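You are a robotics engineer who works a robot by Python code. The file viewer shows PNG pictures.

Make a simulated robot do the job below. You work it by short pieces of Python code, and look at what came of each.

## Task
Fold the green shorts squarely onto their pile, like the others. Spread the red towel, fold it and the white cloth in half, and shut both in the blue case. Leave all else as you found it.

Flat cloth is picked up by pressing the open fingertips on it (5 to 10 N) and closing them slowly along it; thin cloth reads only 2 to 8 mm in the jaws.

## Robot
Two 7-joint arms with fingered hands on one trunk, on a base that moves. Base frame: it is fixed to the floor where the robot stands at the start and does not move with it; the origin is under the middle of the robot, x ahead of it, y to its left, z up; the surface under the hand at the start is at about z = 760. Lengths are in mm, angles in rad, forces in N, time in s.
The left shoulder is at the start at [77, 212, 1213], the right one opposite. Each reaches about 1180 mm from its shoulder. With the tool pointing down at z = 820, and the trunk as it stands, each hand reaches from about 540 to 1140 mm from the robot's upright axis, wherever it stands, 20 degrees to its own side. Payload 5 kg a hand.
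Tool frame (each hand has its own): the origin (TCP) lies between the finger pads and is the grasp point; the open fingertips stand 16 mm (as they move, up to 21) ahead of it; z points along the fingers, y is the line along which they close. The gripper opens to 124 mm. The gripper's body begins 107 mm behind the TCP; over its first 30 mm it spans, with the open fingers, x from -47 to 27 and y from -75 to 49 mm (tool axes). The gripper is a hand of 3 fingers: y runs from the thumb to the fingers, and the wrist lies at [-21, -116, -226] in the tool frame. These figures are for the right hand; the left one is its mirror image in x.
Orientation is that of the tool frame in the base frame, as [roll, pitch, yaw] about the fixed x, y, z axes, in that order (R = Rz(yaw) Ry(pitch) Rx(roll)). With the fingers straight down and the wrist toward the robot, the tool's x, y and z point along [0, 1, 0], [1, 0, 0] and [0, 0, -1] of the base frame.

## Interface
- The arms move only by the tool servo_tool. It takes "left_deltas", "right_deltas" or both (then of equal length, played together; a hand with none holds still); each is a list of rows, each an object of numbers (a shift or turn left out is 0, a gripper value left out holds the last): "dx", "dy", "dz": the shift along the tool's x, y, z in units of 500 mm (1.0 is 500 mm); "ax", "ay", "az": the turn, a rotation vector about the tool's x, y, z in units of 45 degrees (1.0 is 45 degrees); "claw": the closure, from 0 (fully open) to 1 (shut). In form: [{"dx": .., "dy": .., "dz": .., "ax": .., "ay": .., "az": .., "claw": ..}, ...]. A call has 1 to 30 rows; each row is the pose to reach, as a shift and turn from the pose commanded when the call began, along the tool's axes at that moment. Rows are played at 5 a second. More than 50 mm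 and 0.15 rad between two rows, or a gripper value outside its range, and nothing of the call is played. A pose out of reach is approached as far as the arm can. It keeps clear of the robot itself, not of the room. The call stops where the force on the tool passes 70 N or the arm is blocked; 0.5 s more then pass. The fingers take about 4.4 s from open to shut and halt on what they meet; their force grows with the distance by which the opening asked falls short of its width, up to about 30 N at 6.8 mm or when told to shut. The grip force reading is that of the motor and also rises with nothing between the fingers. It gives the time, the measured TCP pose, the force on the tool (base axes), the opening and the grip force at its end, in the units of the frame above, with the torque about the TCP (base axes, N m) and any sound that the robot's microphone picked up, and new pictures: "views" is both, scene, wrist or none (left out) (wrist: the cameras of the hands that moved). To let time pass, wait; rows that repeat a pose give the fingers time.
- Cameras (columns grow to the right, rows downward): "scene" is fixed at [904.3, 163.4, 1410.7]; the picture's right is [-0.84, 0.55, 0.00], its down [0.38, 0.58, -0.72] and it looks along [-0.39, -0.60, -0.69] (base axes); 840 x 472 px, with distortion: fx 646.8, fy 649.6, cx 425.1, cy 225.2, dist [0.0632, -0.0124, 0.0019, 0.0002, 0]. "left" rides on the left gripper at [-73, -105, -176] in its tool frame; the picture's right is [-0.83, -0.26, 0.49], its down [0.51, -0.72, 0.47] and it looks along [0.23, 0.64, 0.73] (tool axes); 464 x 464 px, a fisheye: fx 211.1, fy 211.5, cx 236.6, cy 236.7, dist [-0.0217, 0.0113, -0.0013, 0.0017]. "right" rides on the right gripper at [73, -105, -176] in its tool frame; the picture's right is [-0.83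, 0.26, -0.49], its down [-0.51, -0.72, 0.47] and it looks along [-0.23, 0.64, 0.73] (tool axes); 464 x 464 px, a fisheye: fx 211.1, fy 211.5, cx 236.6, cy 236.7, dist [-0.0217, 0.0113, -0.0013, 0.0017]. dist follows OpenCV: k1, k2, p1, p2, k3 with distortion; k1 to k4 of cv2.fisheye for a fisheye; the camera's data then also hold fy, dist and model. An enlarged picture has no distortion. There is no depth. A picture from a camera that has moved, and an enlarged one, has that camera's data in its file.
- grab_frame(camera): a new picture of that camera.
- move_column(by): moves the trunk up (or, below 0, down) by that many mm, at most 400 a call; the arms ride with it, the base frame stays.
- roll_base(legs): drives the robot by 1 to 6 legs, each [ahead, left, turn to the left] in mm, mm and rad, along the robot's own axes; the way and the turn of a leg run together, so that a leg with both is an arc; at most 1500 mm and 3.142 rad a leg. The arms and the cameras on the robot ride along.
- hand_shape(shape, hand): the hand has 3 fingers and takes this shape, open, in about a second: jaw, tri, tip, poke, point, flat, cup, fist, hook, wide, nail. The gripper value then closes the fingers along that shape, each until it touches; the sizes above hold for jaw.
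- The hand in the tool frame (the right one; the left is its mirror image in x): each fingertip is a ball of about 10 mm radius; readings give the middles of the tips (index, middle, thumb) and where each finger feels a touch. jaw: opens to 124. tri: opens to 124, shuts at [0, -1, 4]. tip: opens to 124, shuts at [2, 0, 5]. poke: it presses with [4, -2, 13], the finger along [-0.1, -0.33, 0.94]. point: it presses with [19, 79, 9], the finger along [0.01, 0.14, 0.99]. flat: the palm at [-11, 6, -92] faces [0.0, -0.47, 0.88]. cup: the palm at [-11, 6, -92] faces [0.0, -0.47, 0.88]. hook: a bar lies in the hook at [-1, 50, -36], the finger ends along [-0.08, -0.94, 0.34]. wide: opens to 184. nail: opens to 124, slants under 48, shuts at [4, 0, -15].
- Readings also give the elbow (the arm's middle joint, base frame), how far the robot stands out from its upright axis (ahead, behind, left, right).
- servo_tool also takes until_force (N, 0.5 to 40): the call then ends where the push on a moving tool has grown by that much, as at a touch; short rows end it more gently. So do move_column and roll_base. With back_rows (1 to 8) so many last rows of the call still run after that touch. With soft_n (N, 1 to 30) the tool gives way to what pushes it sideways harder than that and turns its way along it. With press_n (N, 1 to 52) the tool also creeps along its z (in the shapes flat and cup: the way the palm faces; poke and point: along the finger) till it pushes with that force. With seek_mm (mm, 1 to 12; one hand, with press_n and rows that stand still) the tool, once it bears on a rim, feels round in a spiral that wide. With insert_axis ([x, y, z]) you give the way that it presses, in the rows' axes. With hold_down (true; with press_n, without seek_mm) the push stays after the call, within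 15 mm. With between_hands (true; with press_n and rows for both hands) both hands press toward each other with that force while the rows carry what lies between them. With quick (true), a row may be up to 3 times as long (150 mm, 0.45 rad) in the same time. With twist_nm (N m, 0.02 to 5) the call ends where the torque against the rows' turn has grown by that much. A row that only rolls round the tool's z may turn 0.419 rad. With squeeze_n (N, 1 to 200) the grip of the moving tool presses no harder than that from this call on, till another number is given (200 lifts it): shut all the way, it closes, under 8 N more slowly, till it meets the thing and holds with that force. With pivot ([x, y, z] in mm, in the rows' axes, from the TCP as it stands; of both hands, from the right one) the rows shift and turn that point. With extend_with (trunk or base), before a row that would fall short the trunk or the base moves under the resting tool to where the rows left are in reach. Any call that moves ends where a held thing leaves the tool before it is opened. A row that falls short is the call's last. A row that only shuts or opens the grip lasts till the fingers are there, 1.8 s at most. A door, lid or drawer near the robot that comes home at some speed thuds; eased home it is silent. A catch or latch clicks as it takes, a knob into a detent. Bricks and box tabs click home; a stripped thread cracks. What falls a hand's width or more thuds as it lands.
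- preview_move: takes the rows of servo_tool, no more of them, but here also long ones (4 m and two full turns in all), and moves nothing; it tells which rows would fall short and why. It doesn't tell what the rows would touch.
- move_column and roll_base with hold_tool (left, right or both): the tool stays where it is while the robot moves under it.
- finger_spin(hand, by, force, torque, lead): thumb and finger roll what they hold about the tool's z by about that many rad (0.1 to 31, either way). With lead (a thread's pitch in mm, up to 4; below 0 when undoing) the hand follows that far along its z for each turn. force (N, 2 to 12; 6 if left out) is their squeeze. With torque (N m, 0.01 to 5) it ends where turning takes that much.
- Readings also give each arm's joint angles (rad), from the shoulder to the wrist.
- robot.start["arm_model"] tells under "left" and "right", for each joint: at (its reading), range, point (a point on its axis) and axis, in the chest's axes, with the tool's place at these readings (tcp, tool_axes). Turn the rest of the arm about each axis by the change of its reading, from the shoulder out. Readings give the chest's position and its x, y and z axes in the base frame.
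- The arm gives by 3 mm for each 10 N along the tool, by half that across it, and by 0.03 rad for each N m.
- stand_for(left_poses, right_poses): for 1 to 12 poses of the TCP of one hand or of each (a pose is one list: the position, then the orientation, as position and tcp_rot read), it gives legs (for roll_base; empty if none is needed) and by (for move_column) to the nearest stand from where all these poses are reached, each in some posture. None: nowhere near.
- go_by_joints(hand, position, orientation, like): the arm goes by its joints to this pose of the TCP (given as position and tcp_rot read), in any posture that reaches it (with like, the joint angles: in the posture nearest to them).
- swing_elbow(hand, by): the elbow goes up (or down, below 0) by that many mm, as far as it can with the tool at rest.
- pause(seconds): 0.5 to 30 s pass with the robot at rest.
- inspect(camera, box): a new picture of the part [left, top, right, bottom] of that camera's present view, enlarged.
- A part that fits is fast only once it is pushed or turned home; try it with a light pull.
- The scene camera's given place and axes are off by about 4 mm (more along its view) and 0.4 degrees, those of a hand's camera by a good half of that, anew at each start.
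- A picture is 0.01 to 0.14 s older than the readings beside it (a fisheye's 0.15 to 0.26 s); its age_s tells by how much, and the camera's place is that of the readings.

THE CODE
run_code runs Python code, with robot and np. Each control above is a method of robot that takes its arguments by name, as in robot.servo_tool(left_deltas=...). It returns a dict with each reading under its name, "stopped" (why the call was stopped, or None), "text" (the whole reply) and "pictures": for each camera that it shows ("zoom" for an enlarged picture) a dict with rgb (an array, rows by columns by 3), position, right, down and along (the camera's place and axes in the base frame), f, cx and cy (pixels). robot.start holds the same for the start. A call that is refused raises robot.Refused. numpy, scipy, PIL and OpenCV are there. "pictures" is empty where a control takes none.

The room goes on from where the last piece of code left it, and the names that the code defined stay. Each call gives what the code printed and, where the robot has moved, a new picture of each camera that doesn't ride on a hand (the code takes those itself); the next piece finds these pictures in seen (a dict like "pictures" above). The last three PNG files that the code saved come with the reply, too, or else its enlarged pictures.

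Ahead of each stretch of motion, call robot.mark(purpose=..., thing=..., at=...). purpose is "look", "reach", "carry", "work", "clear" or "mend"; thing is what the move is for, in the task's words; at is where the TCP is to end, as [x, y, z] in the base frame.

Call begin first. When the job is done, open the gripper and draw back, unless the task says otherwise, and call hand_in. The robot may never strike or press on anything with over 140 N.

Request:
begin()

```text
The code runs in /workdir/runs/start0.
time: 0.0
left_position: [716.4, -20.0, 968.5]
left_tcp_rot: [-3.133, -0.002, 1.576]
left_force: [0.0, 0.0, 0.0]
left_moment: [0.0, 0.0, 0.0]
left_width: 123.9
left_finger_force: 0.0
left_shape: jaw
left_fingertips: [[-9.0, 71.3, 3.7], [16.5, 72.3, 4.9], [-0.4, -72.3, 2.1]]
left_joint angles: [1.733, 0.503, -1.21, 1.977, 0.726, -1.698, 1.258]
left_elbow: [491.1, 413.0, 1076.9]
right_position: [385.7, -512.4, 909.6]
right_tcp_rot: [3.138, -0.002, 1.569]
right_force: [0.0, 0.0, 0.0]
right_moment: [0.0, 0.0, 0.0]
right_width: 123.7
right_finger_force: 0.1
right_shape: jaw
right_fingertips: [[9.2, 70.6, 3.8], [-16.4, 71.4, 5.2], [0.6, -72.1, 2.4]]
right_joint angles: [0.862, 2.25, -1.115, 2.445, 0.284, -0.236, 1.576]
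right_elbow: [-3.9, -603.9, 1476.9]
trunk travel left (down, up): [-408.0, 155.0]
robot x, y, heading: [0.3, -0.7, -0.002]
stands out: [810.0, 270.0, 500.0, 690.0]
chest position: [59.6, 0.1, 1222.8]
chest axes: [[0.8734, 0.0, -0.4869], [-0.0001, 1.0, 0.0], [0.4869, 0.0, 0.8734]]
at 0 s; pictures: scene
```

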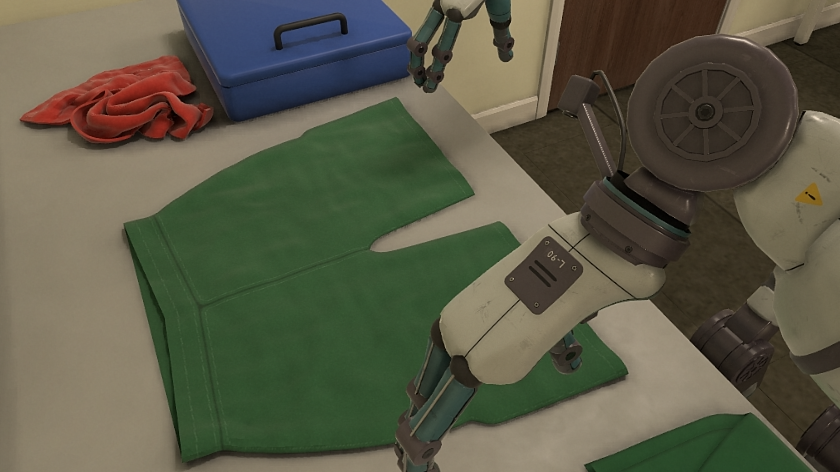

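```python
import numpy as np, cv2
from PIL import Image
print(robot.start.keys())
print(robot.start['arm_model'])
print(robot.start['text'] if 'text' in robot.start else '')
for c in ['left','right']:
    r=robot.grab_frame(camera=c)
    p=r['pictures'][c]
    print({k:v for k,v in p.items() if k!='rgb'})
    Image.fromarray(p['rgb']).resize((928,928),Image.LANCZOS).save(f'{c}.png')
print({k:v for k,v in robot.start['pictures']['scene'].items() if k!='rgb'})
```

```text
dict_keys(['stopped', 'text', 'time', 'left_position', 'left_tcp_rot', 'left_force', 'left_moment', 'left_width', 'left_finger_force', 'left_shape', 'left_fingertips', 'left_joint angles', 'left_elbow', 'right_position', 'right_tcp_rot', 'right_force', 'right_moment', 'right_width', 'right_finger_force', 'right_shape', 'right_fingertips', 'right_joint angles', 'right_elbow', 'trunk travel left (down, up)', 'robot x, y, heading', 'stands out', 'chest position', 'chest axes', 'pictures', 'arm_model'])
{'left': {'at': [1.73329, 0.50265, -1.21039, 1.97728, 0.72606, -1.69821, 1.25838], 'range': [[-1.15192, 2.96706], [-0.40143, 2.56563], [-2.56563, 2.56563], [0.03491, 2.51327], [-2.86234, 2.86234], [-2.00713, 2.00713], [-3.00197, 3.00197]], 'point': [[20.0, 127.9, 0.0], [20.0, 211.7, 0.0], [144.1, 280.9, 20.3], [447.6, 412.8, 82.9], [483.7, 283.7, 140.3], [488.0, 0.3, 239.6], [538.1, 0.5, 216.9]], 'axis': [[0.0, -1.0, 0.0], [-0.1618, 0.0, 0.9868], [-0.8647, -0.4818, -0.1418], [0.3191, -0.309, -0.8959], [-0.0143, 0.9437, -0.3306], [-0.3906, -0.3097, -0.8669], [-0.9112, -0.0041, 0.412]], 'slides': [False, False, False, False, False, False, False], 'tcp': [697.8, -20.1, 97.3], 'tool_axes': [[-0.0047, 1.0, -0.0005], [0.8774, 0.0044, 0.4797], [0.4797, 0.0018, -0.8774]]}, 'right': {'at': [0.86254, 2.24973, -1.11527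, 2.44433, 0.28536, -0.23579, 1.57621], 'range': [[-1.15192, 2.96706], [-0.40143, 2.56563], [-2.56563, 2.56563], [0.03491, 2.51327], [-2.86234, 2.86234], [-2.00713, 2.00713], [-3.00197, 3.00197]], 'point': [[20.0, -128.0, 0.0], [20.0, -211.7, 0.0], [-48.5, -323.4, 58.6], [-178.8, -604.3, 191.1], [-41.5, -604.6, 142.0], [225.8, -534.2, 24.7], [276.2, -534.1, 2.7]], 'axis': [[0.0, -1.0, 0.0], [-0.6505, 0.0, -0.7595], [-0.4769, -0.7783, 0.4084], [0.324, 0.2763, 0.9048], [0.8902, 0.2346, -0.3904], [0.401, 0.0028, 0.9161], [0.9161, 0.0011, -0.401]], 'slides': [False, False, False, False, False, False, False], 'tcp': [437.3, -512.4, -115.0], 'tool_axes': [[0.0001, 1.0, 0.0028], [0.8716, -0.0014, 0.4902], [0.4902, 0.0024, -0.8716]]}}
time: 0.0
left_position: [716.4, -20.0, 968.5]
left_tcp_rot: [-3.133, -0.002, 1.576]
left_force: [0.0, 0.0, 0.0]
left_moment: [0.0, 0.0, 0.0]
left_width: 123.9
left_finger_force: 0.0
left_shape: jaw
left_fingertips: [[-9.0, 71.3, 3.7], [16.5, 72.3, 4.9], [-0.4, -72.3, 2.1]]
left_joint angles: [1.733, 0.503, -1.21, 1.977, 0.726, -1.698, 1.258]
left_elbow: [491.1, 413.0, 1076.9]
right_position: [385.7, -512.4, 909.6]
right_tcp_rot: [3.138, -0.002, 1.569]
right_force: [0.0, 0.0, 0.0]
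right_moment: [0.0, 0.0, 0.0]
right_width: 123.7
right_finger_force: 0.1
right_shape: jaw
right_fingertips: [[9.2, 70.6, 3.8], [-16.4, 71.4, 5.2], [0.6, -72.1, 2.4]]
right_joint angles: [0.862, 2.25, -1.115, 2.445, 0.284, -0.236, 1.576]
right_elbow: [-3.9, -603.9, 1476.9]
trunk travel left (down, up): [-408.0, 155.0]
robot x, y, heading: [0.3, -0.7, -0.002]
stands out: [810.0, 270.0, 500.0, 690.0]
chest position: [59.6, 0.1, 1222.8]
chest axes: [[0.8734, 0.0, -0.4869], [-0.0001, 1.0, 0.0], [0.4869, 0.0, 0.8734]]
{'position': array([ 613.8,  -93.9, 1144.9]), 'right': array([-0.2629, -0.8292, -0.4933]), 'down': array([-0.7277,  0.5062, -0.4629]), 'along': array([ 0.6335,  0.2373, -0.7364]), 'f': 211.1, 'cx': 236.6, 'cy': 236.7, 'fy': 211.5, 'dist': array([-0.0217,  0.0113, -0.0013,  0.0017]), 'model': 'fisheye', 'age_s': 0.2}
{'position': array([ 280.5, -440. , 1084.6]), 'right': array([ 0.2588, -0.8328,  0.4893]), 'down': array([-0.7211, -0.5036, -0.4758]), 'along': array([ 0.6427, -0.2298, -0.7308]), 'f': 211.1, 'cx': 236.6, 'cy': 236.7, 'fy': 211.5, 'dist': array([-0.0217,  0.0113, -0.0013,  0.0017]), 'model': 'fisheye', 'age_s': 0.205}
{'position': array([ 904.3,  163.4, 1410.7]), 'right': array([-0.8373,  0.5467,  0.    ]), 'down': array([ 0.3783,  0.5794, -0.7219]), 'along': array([-0.3947, -0.6045, -0.6919]), 'f': 646.8, 'cx': 425.1, 'cy': 225.2, 'fy': 649.6, 'dist': array([ 0.0632, -0.0124,  0.0019,  0.0002,  0.    ]), 'model': 'radial', 'age_s': 0.051}
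at 0 s; pictures: left.png, right.png
```

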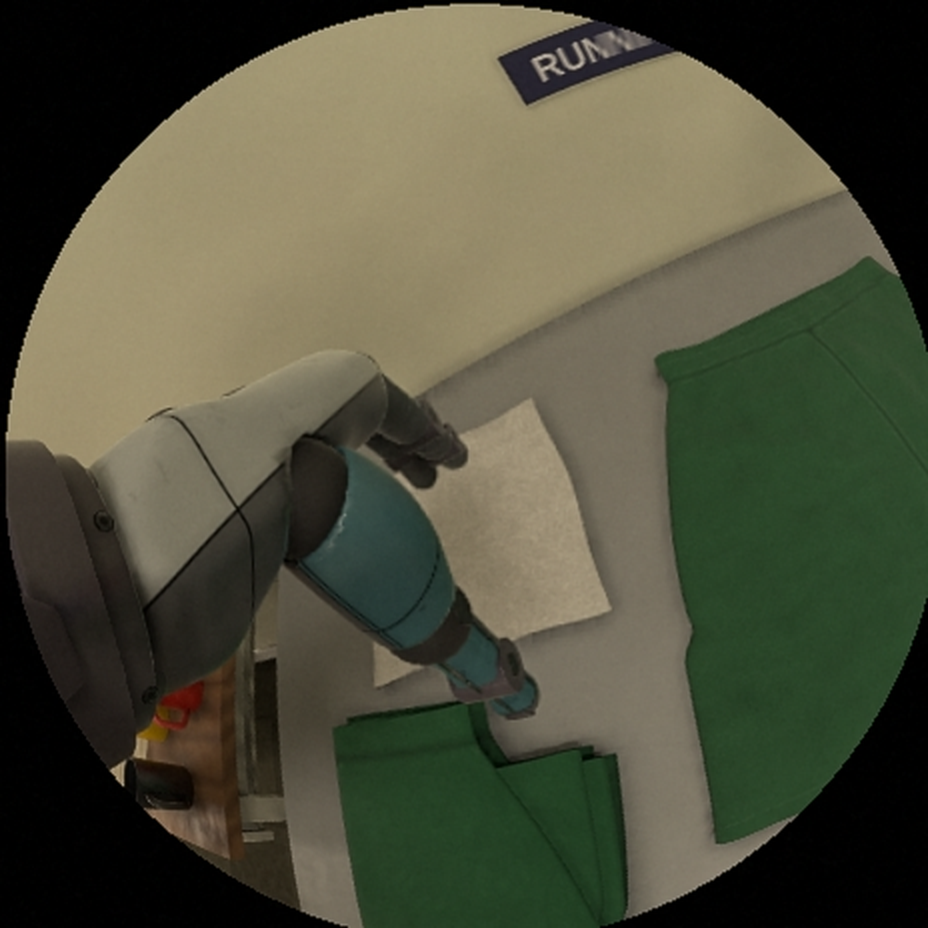

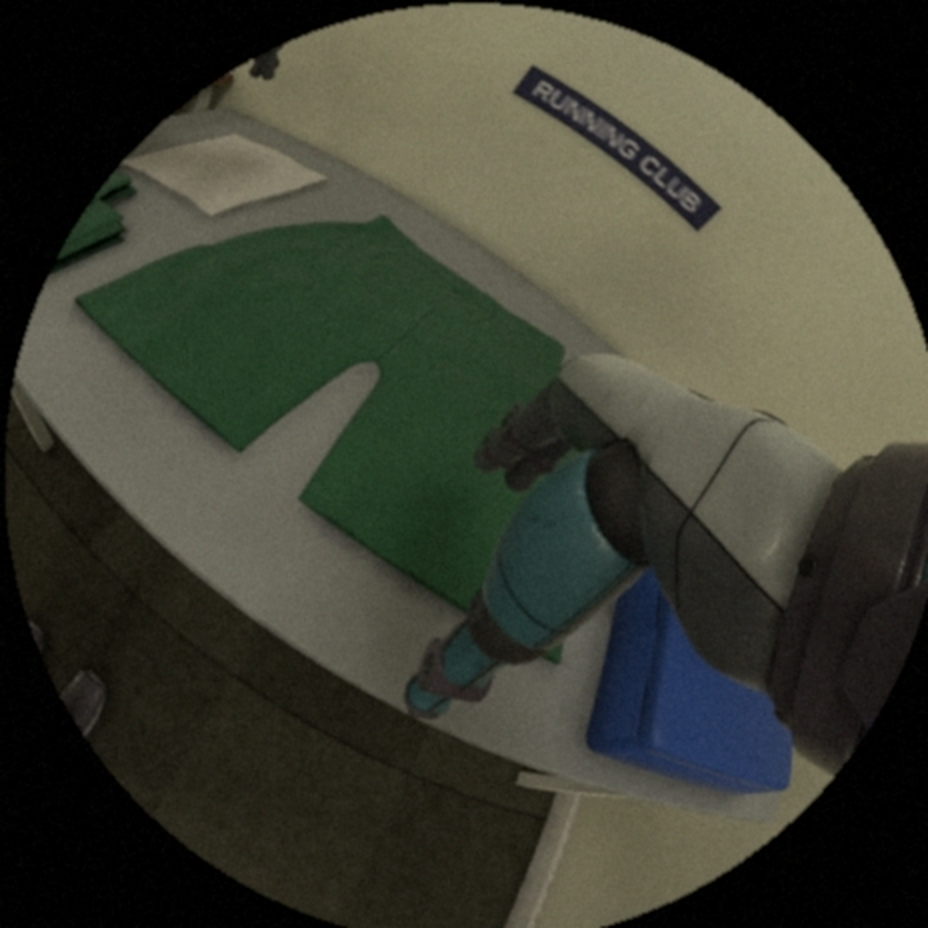

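```python
from scipy.spatial.transform import Rotation as Rot
from PIL import ImageDraw
def proj(p,P):
    P=np.atleast_2d(np.asarray(P,float))
    d=P-np.asarray(p['position'])
    x=d@p['right'];y=d@p['down'];z=d@p['along']
    fx=p['f'];fy=p.get('fy',fx)
    m=p.get('model',None)
    if m=='fisheye':
        r=np.hypot(x,y)+1e-9;th=np.arctan2(r,z);k=p['dist']
        td=th*(1+k[0]*th**2+k[1]*th**4+k[2]*th**6+k[3]*th**8)
        u=fx*td*x/r+p['cx'];v=fy*td*y/r+p['cy']
        bad=th>1.25
    else:
        bad=z<1
        z=np.where(bad,1,z)
        a=x/z;b=y/z
        if p.get('dist',None) is not None and m=='radial':
            k1,k2,p1,p2,k3=p['dist'];r2=a*a+b*b
            bad|=r2>1.5
            g=1+k1*r2+k2*r2**2+k3*r2**3
            a,b=a*g+2*p1*a*b+p2*(r2+2*a*a),b*g+p1*(r2+2*b*b)+2*p2*a*b
        u=fx*a+p['cx'];v=fy*b+p['cy']
    u=np.where(bad,-999,u);v=np.where(bad,-999,v)
    return np.stack([u,v],-1)
def ray(p,uv):
    uv=np.asarray(uv,float).reshape(-1,1,2)
    K=np.array([[p['f'],0,p['cx']],[0,p.get('fy',p['f']),p['cy']],[0,0,1]])
    m=p.get('model',None)
    if m=='fisheye': n=cv2.fisheye.undistortPoints(uv,K,np.array(p['dist'],float))
    elif m=='radial': n=cv2.undistortPoints(uv,K,np.array(p['dist'],float))
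    else: n=cv2.undistortPoints(uv,K,np.zeros(5))
    n=n.reshape(-1,2)
    d=n[:,:1]*p['right']+n[:,1:]*p['down']+p['along']
    return d/np.linalg.norm(d,axis=1,keepdims=True)
def bp(p,uv,z=760):
    d=ray(p,uv);o=np.asarray(p['position'],float)
    t=(z-o[2])/d[:,2]
    return np.round(o+t[:,None]*d,1)
def tri(pa,ua,pb,ub):
    da=ray(pa,ua)[0];db=ray(pb,ub)[0];oa=pa['position'];ob=pb['position']
    t=np.linalg.lstsq(np.stack([da,-db],1),ob-oa,rcond=None)[0]
    A=oa+t[0]*da;B=ob+t[1]*db
    return np.round((A+B)/2,1),round(float(np.linalg.norm(A-B)),1)
def ortho(p,xr=(250,1200),yr=(-1000,700),z=760,s=0.7,grid=100,name=None,gain=1.0):
    # picture: up = +x, left = +y
    W=int((yr[1]-yr[0])*s);H=int((xr[1]-xr[0])*s)
    Y,X=np.meshgrid(yr[1]-(np.arange(W)+.5)/s,xr[1]-(np.arange(H)+.5)/s)
    uv=proj(p,np.stack([X.ravel(),Y.ravel(),np.full(X.size,z)],1)).astype(np.float32)
    im=cv2.remap(p['rgb'],uv[:,0].reshape(H,W),uv[:,1].reshape(H,W),cv2.INTER_CUBIC)
    im=np.clip(im.astype(float)*gain,0,255).astype(np.uint8)
    I=Image.fromarray(im)
    if grid:
        D=ImageDraw.Draw(I,'RGBA')
        for x in range(int(np.ceil(xr[0]/grid))*grid,int(xr[1])+1,grid):
            v=(xr[1]-x)*s;D.line([(0,v),(W,v)],fill=(255,255,0,60));D.text((2,v+1),str(x),fill=(255,255,0,255))
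        for y in range(int(np.ceil(yr[0]/grid))*grid,int(yr[1])+1,grid):
            u=(yr[1]-y)*s;D.line([(u,0),(u,H)],fill=(255,255,0,60));D.text((u+2,2),str(y),fill=(255,255,0,255))
    if name:I.save(name)
    return I
def grab(c): return robot.grab_frame(camera=c)['pictures'][c]
S0=grab('scene');L0=grab('left');R0=grab('right')
ortho(S0,name='a.png',gain=1.3);ortho(L0,name='b.png',gain=1.3);ortho(R0,name='c.png',gain=1.4)
```

```text
at 0 s; pictures: a.png, b.png, c.png
```

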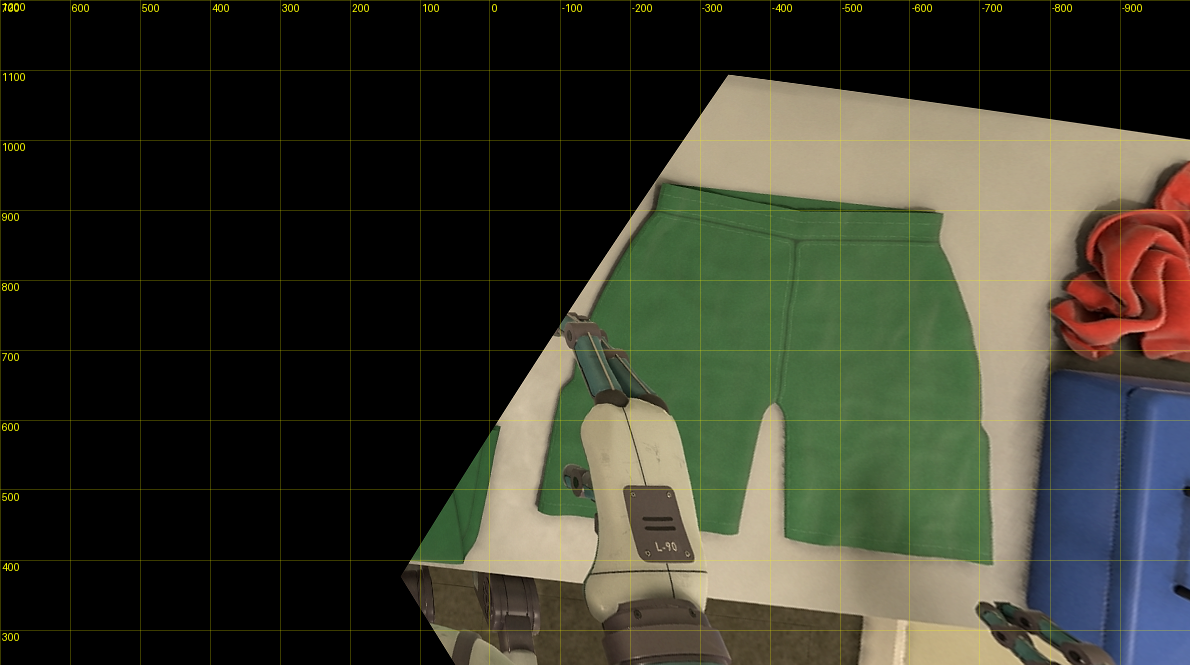

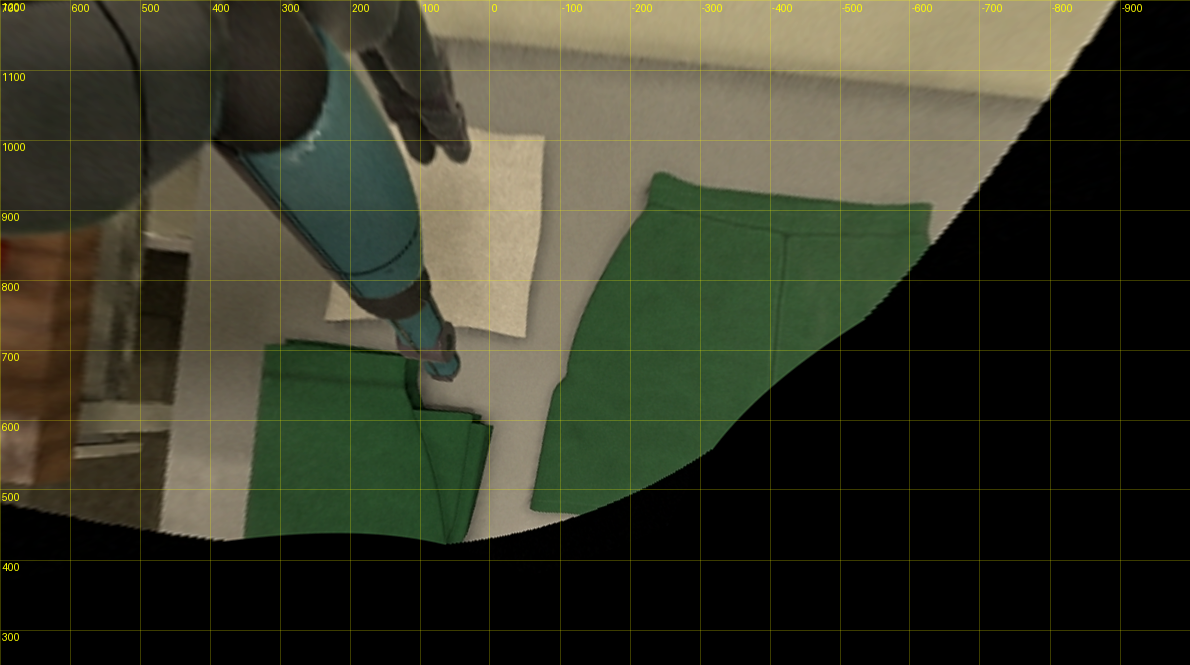

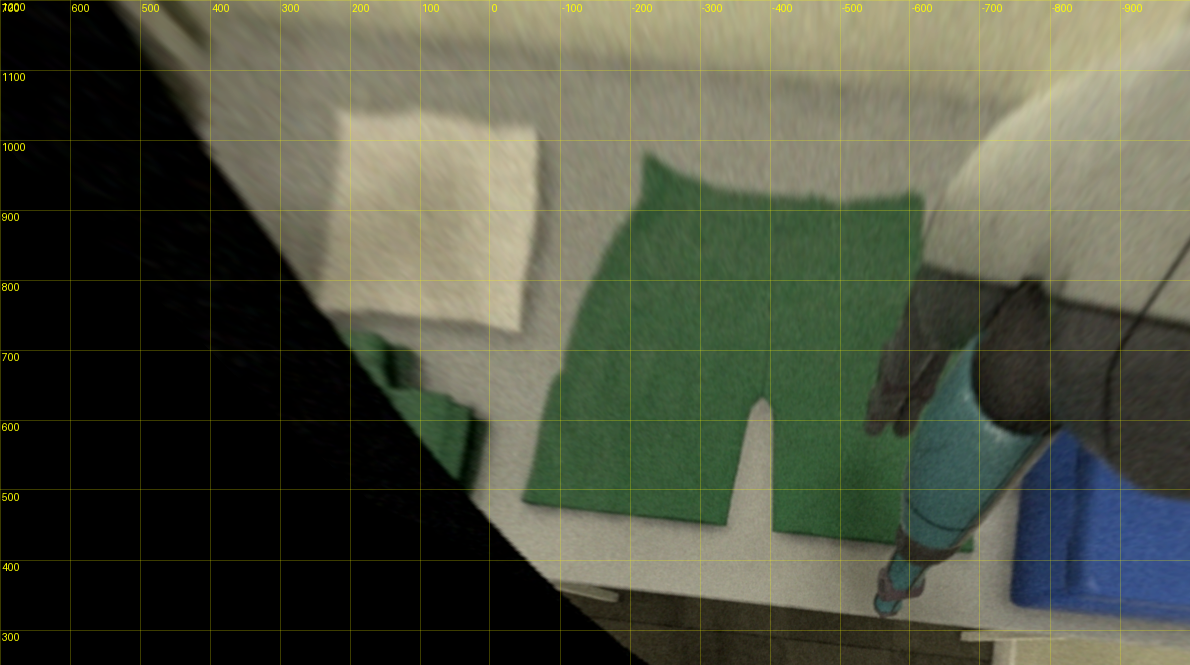

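```python
def insp(c,box,name=None,gain=1.0):
    r=robot.inspect(camera=c,box=box);p=r['pictures']['zoom']
    if name: Image.fromarray(np.clip(p['rgb']*float(gain),0,255).astype(np.uint8)).save(name)
    return p
Z1=insp('left',[150,320,330,464],'a.png',1.6)
Z2=insp('scene',[160,0,440,140],'b.png',1.3)
Z3=insp('scene',[0,30,240,165],'c.png',1.2)
print({k:v for k,v in Z1.items() if k!='rgb'},Z1['rgb'].shape,Z2['rgb'].shape)
```

```text
{'position': array([ 613.8,  -93.9, 1144.9]), 'right': array([-0.2629, -0.8292, -0.4933]), 'down': array([-0.7277,  0.5062, -0.4629]), 'along': array([ 0.6335,  0.2373, -0.7364]), 'f': 108.2, 'cx': 231.8, 'cy': 231.8, 'age_s': 0.2} (464, 464, 3) (475, 840, 3)
at 0 s; pictures: a.png, b.png, c.png
```

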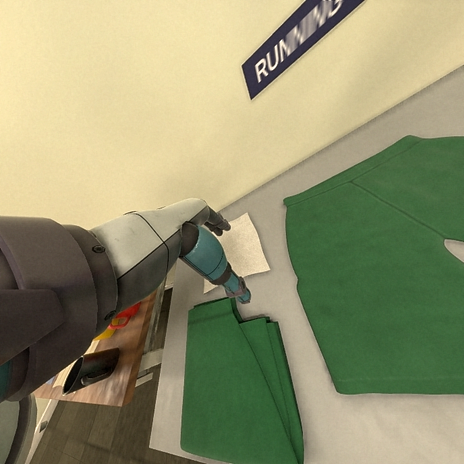

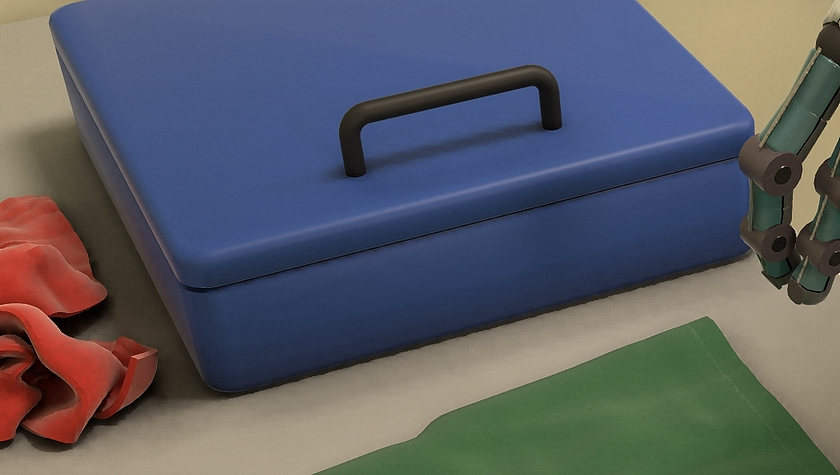

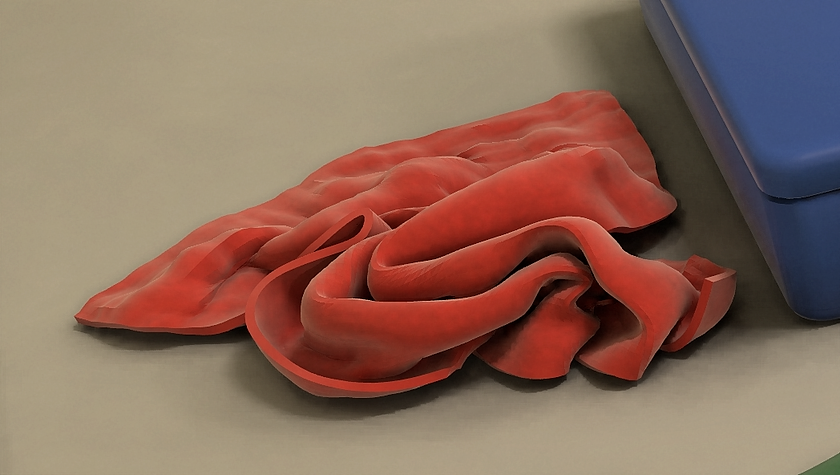

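```python
ortho(Z1,xr=(300,1100),yr=(-300,550),s=1.1,z=780,name='a.png',gain=1.6)
Z4=insp('left',[200,340,320,440],'b.png',1.8)
print({k:v for k,v in Z4.items() if k!='rgb'},Z4['rgb'].shape)
Z5=insp('scene',[570,380,840,472],'c.png',1.8)
```

```text
{'position': array([ 613.8,  -93.9, 1144.9]), 'right': array([-0.2629, -0.8292, -0.4933]), 'down': array([-0.7277,  0.5062, -0.4629]), 'along': array([ 0.6335,  0.2373, -0.7364]), 'f': 432.7, 'cx': 146.9, 'cy': -232.4, 'age_s': 0.2} (464, 464, 3)
at 0 s; pictures: a.png, b.png, c.png
```

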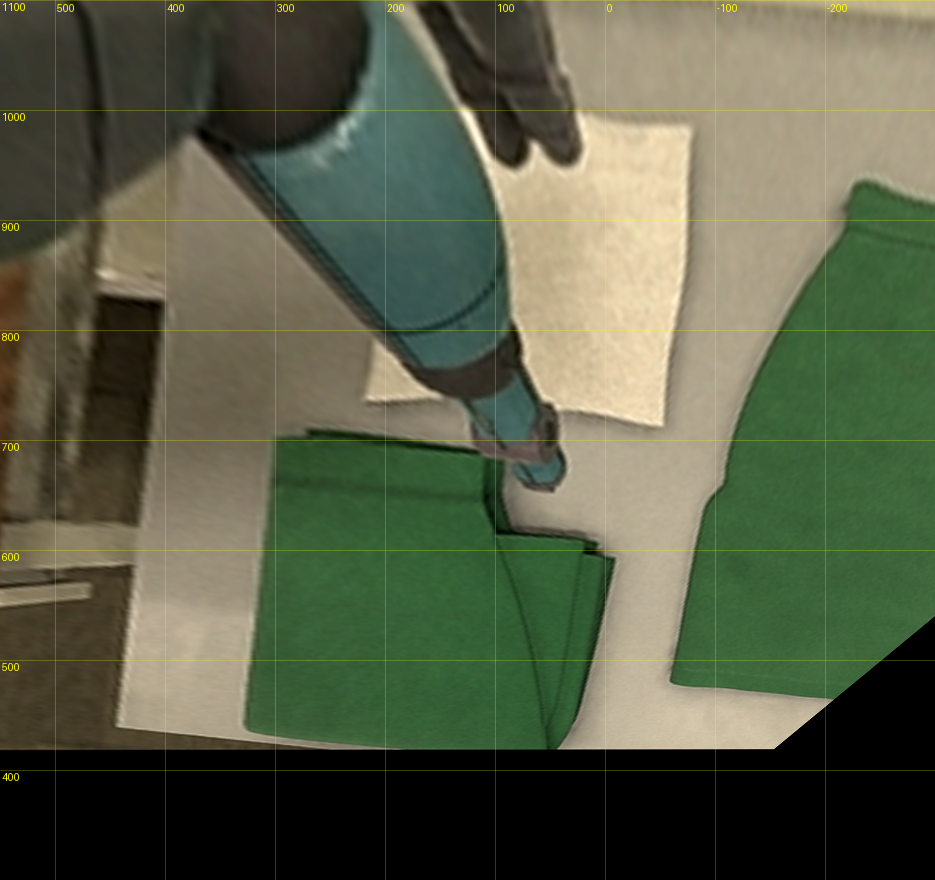

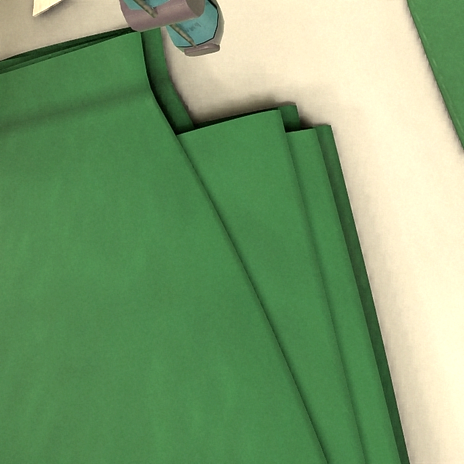

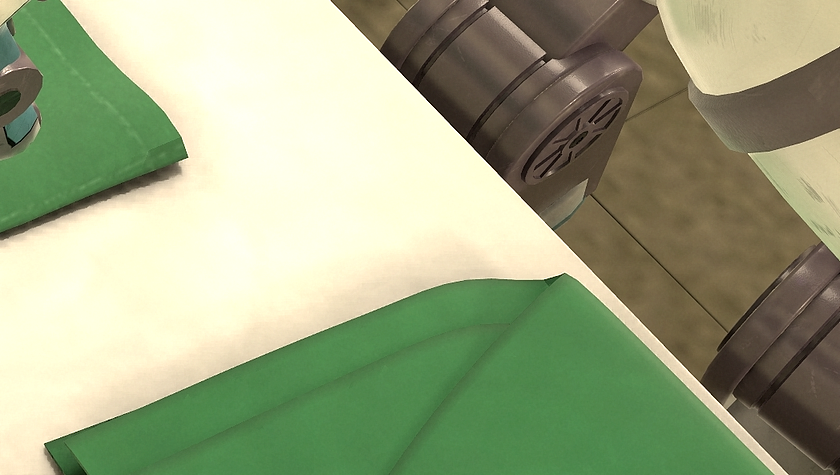

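```python
Z6=insp('left',[160,345,260,445],'a.png',2.0)
print({k:v for k,v in Z6.items() if k!='rgb'})
Z7=insp('left',[190,390,300,464],'b.png',2.0)
print({k:v for k,v in Z7.items() if k!='rgb'})
Z8=insp('right',[20,60,100,140],'c.png',2.0)
print({k:v for k,v in Z8.items() if k!='rgb'})
```

```text
{'position': array([ 613.8,  -93.9, 1144.9]), 'right': array([-0.2629, -0.8292, -0.4933]), 'down': array([-0.7277,  0.5062, -0.4629]), 'along': array([ 0.6335,  0.2373, -0.7364]), 'f': 420.3, 'cx': 324.6, 'cy': -238.8, 'age_s': 0.2}
{'position': array([ 613.8,  -93.9, 1144.9]), 'right': array([-0.2629, -0.8292, -0.4933]), 'down': array([-0.7277,  0.5062, -0.4629]), 'along': array([ 0.6335,  0.2373, -0.7364]), 'f': 182.2, 'cx': 73.0, 'cy': 73.0, 'age_s': 0.2}
{'position': array([ 280.5, -440. , 1084.6]), 'right': array([ 0.2588, -0.8328,  0.4893]), 'down': array([-0.7211, -0.5036, -0.4758]), 'along': array([ 0.6427, -0.2298, -0.7308]), 'f': 299.3, 'cx': 641.6, 'cy': 641.6, 'age_s': 0.205}
at 0 s; pictures: a.png, b.png, c.png
```

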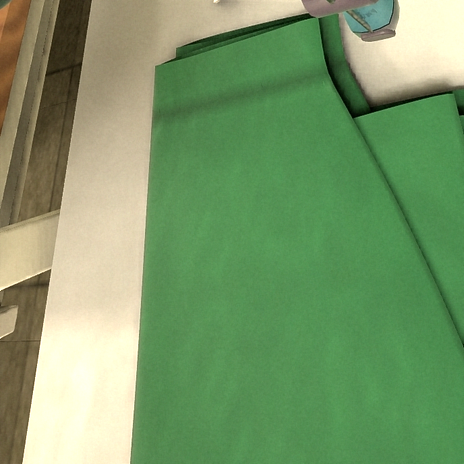

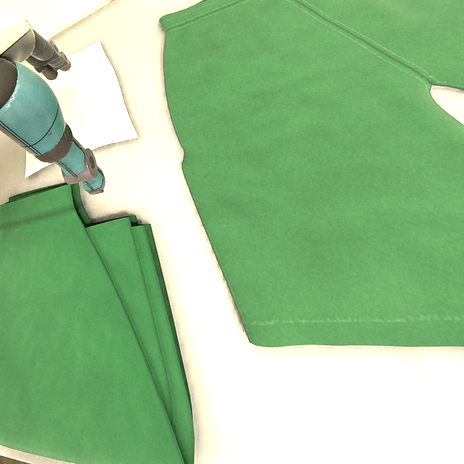

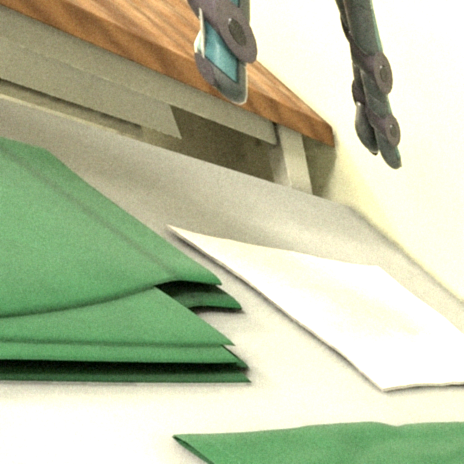

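```python
Z9=insp('right',[25,85,75,135],'a.png',1.5)
print({k:v for k,v in Z9.items() if k!='rgb'})
Z10=insp('right',[15,105,65,155],'b.png',1.5)
print({k:v for k,v in Z10.items() if k!='rgb'})
Z11=insp('right',[285,290,405,410],'c.png',1.5)
print({k:v for k,v in Z11.items() if k!='rgb'})
```

```text
{'position': array([ 280.5, -440. , 1084.6]), 'right': array([ 0.2588, -0.8328,  0.4893]), 'down': array([-0.7211, -0.5036, -0.4758]), 'along': array([ 0.6427, -0.2298, -0.7308]), 'f': 318.7, 'cx': 683.4, 'cy': 683.4, 'age_s': 0.205}
{'position': array([ 280.5, -440. , 1084.6]), 'right': array([ 0.2588, -0.8328,  0.4893]), 'down': array([-0.7211, -0.5036, -0.4758]), 'along': array([ 0.6427, -0.2298, -0.7308]), 'f': 291.2, 'cx': 624.3, 'cy': 624.3, 'age_s': 0.205}
{'position': array([ 280.5, -440. , 1084.6]), 'right': array([ 0.2588, -0.8328,  0.4893]), 'down': array([-0.7211, -0.5036, -0.4758]), 'along': array([ 0.6427, -0.2298, -0.7308]), 'f': 243.5, 'cx': -58.5, 'cy': -58.5, 'age_s': 0.205}
at 0 s; pictures: a.png, b.png, c.png
```

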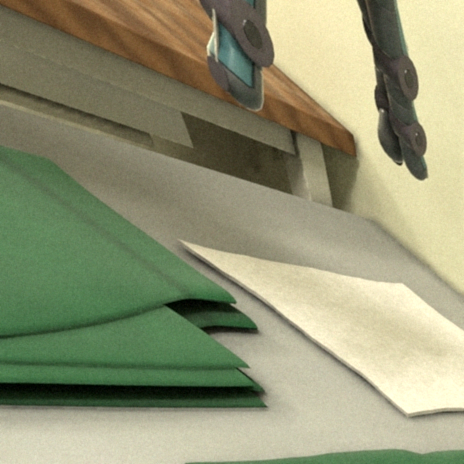

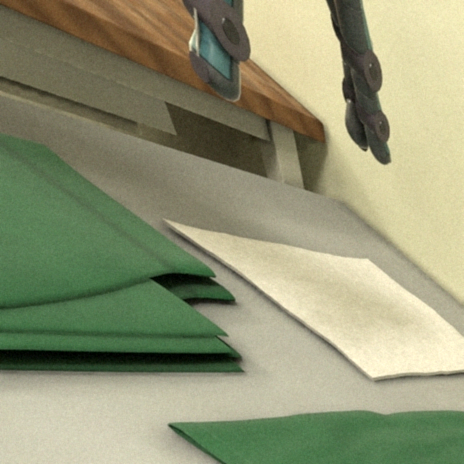

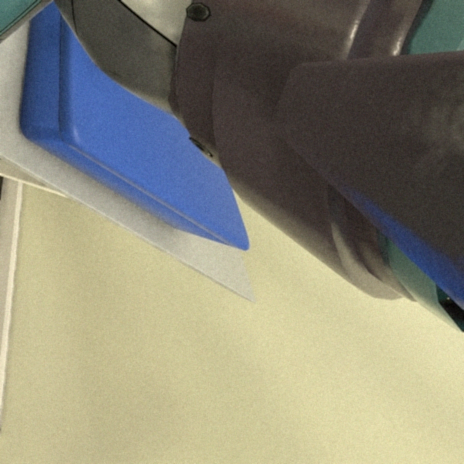

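```python
print('pile top leg corner',tri(Z4,(280,109),Z9,(249,366)))
print('pile leg corner low',tri(Z4,(329,124),Z9,(268,405)), tri(Z4,(329,124),Z5,(46,442)), tri(Z9,(268,405),Z5,(46,442)))
print('pile leg corner mid',tri(Z4,(314,128),Z9,(264,391)), tri(Z4,(314,128),Z5,(68,444)))
print('pile waist corner',tri(Z4,(141,33),Z9,(236,303)),tri(Z4,(160,30),Z9,(258,329)))
print('pile waist left',tri(Z6,(155,66),Z9,(52,160)))
print('white corner',tri(L0,(305.5,304.5),Z9,(409,416)),tri(L0,(188,343.5),Z9,(179,240)))
print('shorts hem corner',tri(Z5,(188,157),Z7,(251,344)),tri(Z5,(188,157),Z10,(168,424)))
print('case', bp(Z2,[(215,392),(752,250)],760), bp(R0,[(297,374)],760))
A=insp('scene',[100,190,260,330],'a.png',1.6)
B=insp('scene',[150,370,310,472],'b.png',1.6)
ortho(S0,xr=(100,1200),yr=(-1600,-500),s=0.85,name='c.png',gain=1.3)
```

```text
pile top leg corner (array([607.4,  15.8, 785.1]), 0.5)
pile leg corner low (array([592.3,  -7.1, 766.6]), 1.1) (array([594.1,  -9.8, 773.1]), 4.7) (array([592.2, -11.4, 768.1]), 3.8)
pile leg corner mid (array([595.2,  -1.1, 776.7]), 6.2) (array([595. ,  -2.4, 785.3]), 3.9)
pile waist corner (array([682.1, 104. , 785. ]), 1.7) (array([682.5,  92. , 770.9]), 5.8)
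pile waist left (array([701.4, 284.5, 790.3]), 5.5)
white corner (array([717. , -51.6, 763.5]), 1.4) (array([736.9, 221.1, 773.2]), 0.8)
shorts hem corner (array([479.7, -60.4, 777.2]), 4.4) (array([477.1, -62.2, 772.3]), 3.4)
case [[ 671.2 -803.4  760. ]
 [ 329.7 -766.1  760. ]] [[ 335.9 -759.2  760. ]]
at 0 s; pictures: a.png, b.png, c.png
```

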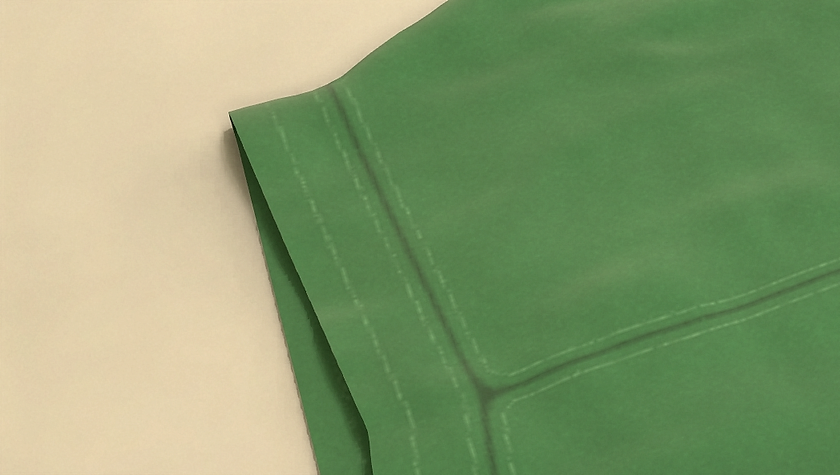

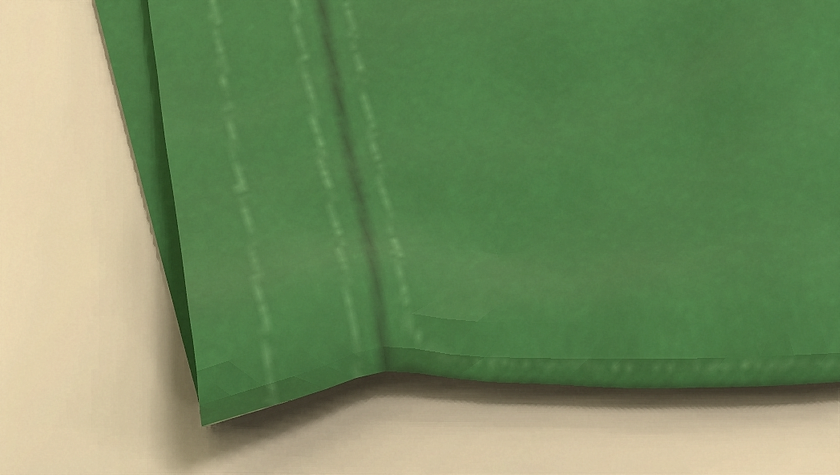

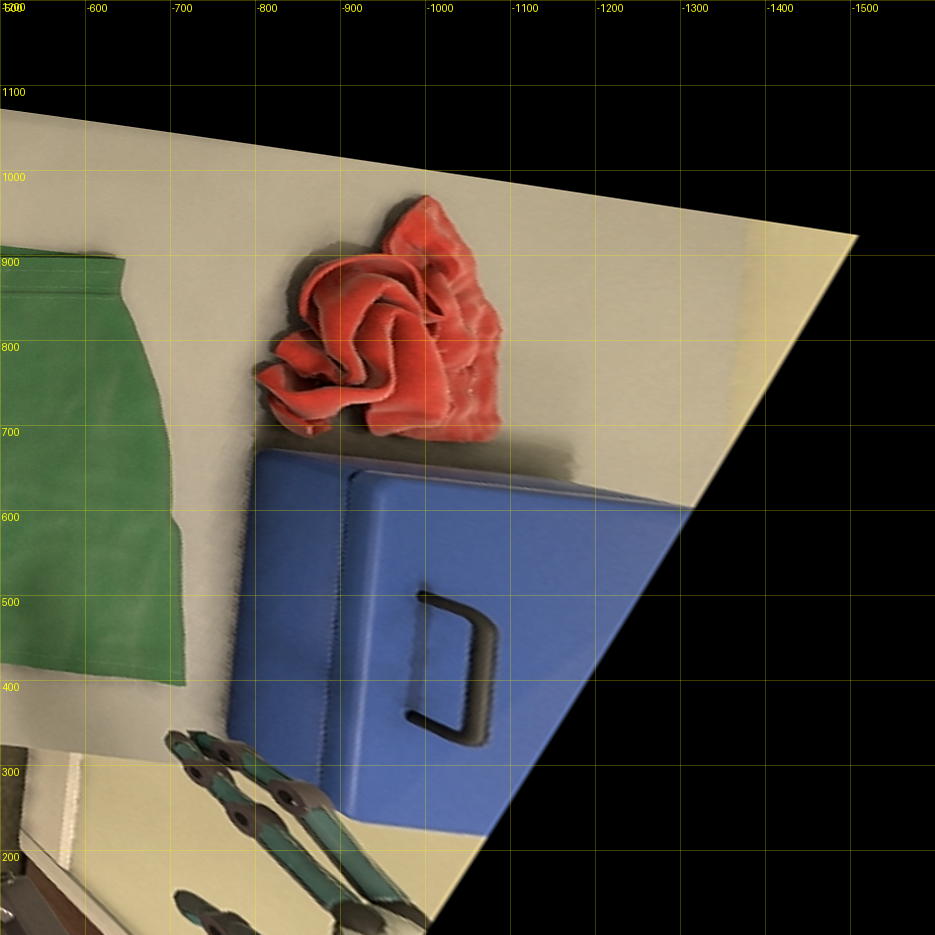

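```python
print('wall base',bp(S0,[(490,132),(537,120),(760,47),(800,38)],0))
print('table edge',bp(S0,[(470,112),(520,168),(660,313),(780,437)],760))
print('table left end', bp(Z1,[(149,449),(172,290)],760))
print('wall/table', bp(L0,[(213,196),(300,146),(420,95)],760))
print('shorts',bp(S0,[(123,223),(181,463),(397,97),(474,195),(499,221),(628,376),(369,248),(201,307)],770))
print('R0',bp(R0,[(38,150),(120,225.5),(150,249),(188,181),(191,107),(280,331)],768))
print('L0',bp(L0,[(328,178),(433,128),(359,421.5)],770))
print('case lid',bp(Z2,[(190,285),(52,20),(755,125)],845),bp(Z2,[(355,175),(552,128)],860))
print(robot.start['stands out'])
Image.fromarray(S0['rgb']).resize((1680,944),Image.LANCZOS).save('a.png')
Z12=insp('right',[0,240,200,440],'b.png',2.0)
Z13=insp('scene',[640,280,840,472],'c.png',1.8)
```

```text
wall base [[ -373.1 -1353.6    -0. ]
 [ -567.7 -1317.3     0. ]
 [-1713.3 -1207.5     0. ]
 [-1918.1 -1161.9     0. ]]
table edge [[ 308.4 -603.6  760. ]
 [ 334.1 -432.4  760. ]
 [ 371.7 -109.4  760. ]
 [ 393.5   73.3  760. ]]
table left end [[426.7 470.2 760. ]
 [823.  428.8 760. ]]
wall/table [[1140.    57.9  760. ]
 [1118.4 -252.2  760. ]
 [1060.6 -777.2  760. ]]
shorts [[ 895.1 -635.   770. ]
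 [ 939.3 -240.1  770. ]
 [ 399.6 -702.   770. ]
 [ 441.5 -410.9  770. ]
 [ 444.9 -345.5  770. ]
 [ 480.1  -62.   770. ]
 [ 628.4 -400.8  770. ]
 [ 855.2 -426.7  770. ]]
R0 [[ 478.1  -60.5  768. ]
 [ 445.6 -340.1  768. ]
 [ 438.1 -406.5  768. ]
 [ 624.2 -391.7  768. ]
 [ 961.4 -224.7  768. ]
 [ 410.  -686.1  768. ]]
L0 [[ 943.8 -236.   770. ]
 [ 901.1 -612.3  770. ]
 [ 475.6  -60.1  770. ]]
case lid [[  676.3  -779.3   845. ]
 [  635.8 -1138.3   845. ]
 [  326.8  -765.    845. ]] [[ 562.7 -814.1  860. ]
 [ 443.5 -802.2  860. ]]
[810.0, 270.0, 500.0, 690.0]
at 0 s; pictures: a.png, b.png, c.png
```

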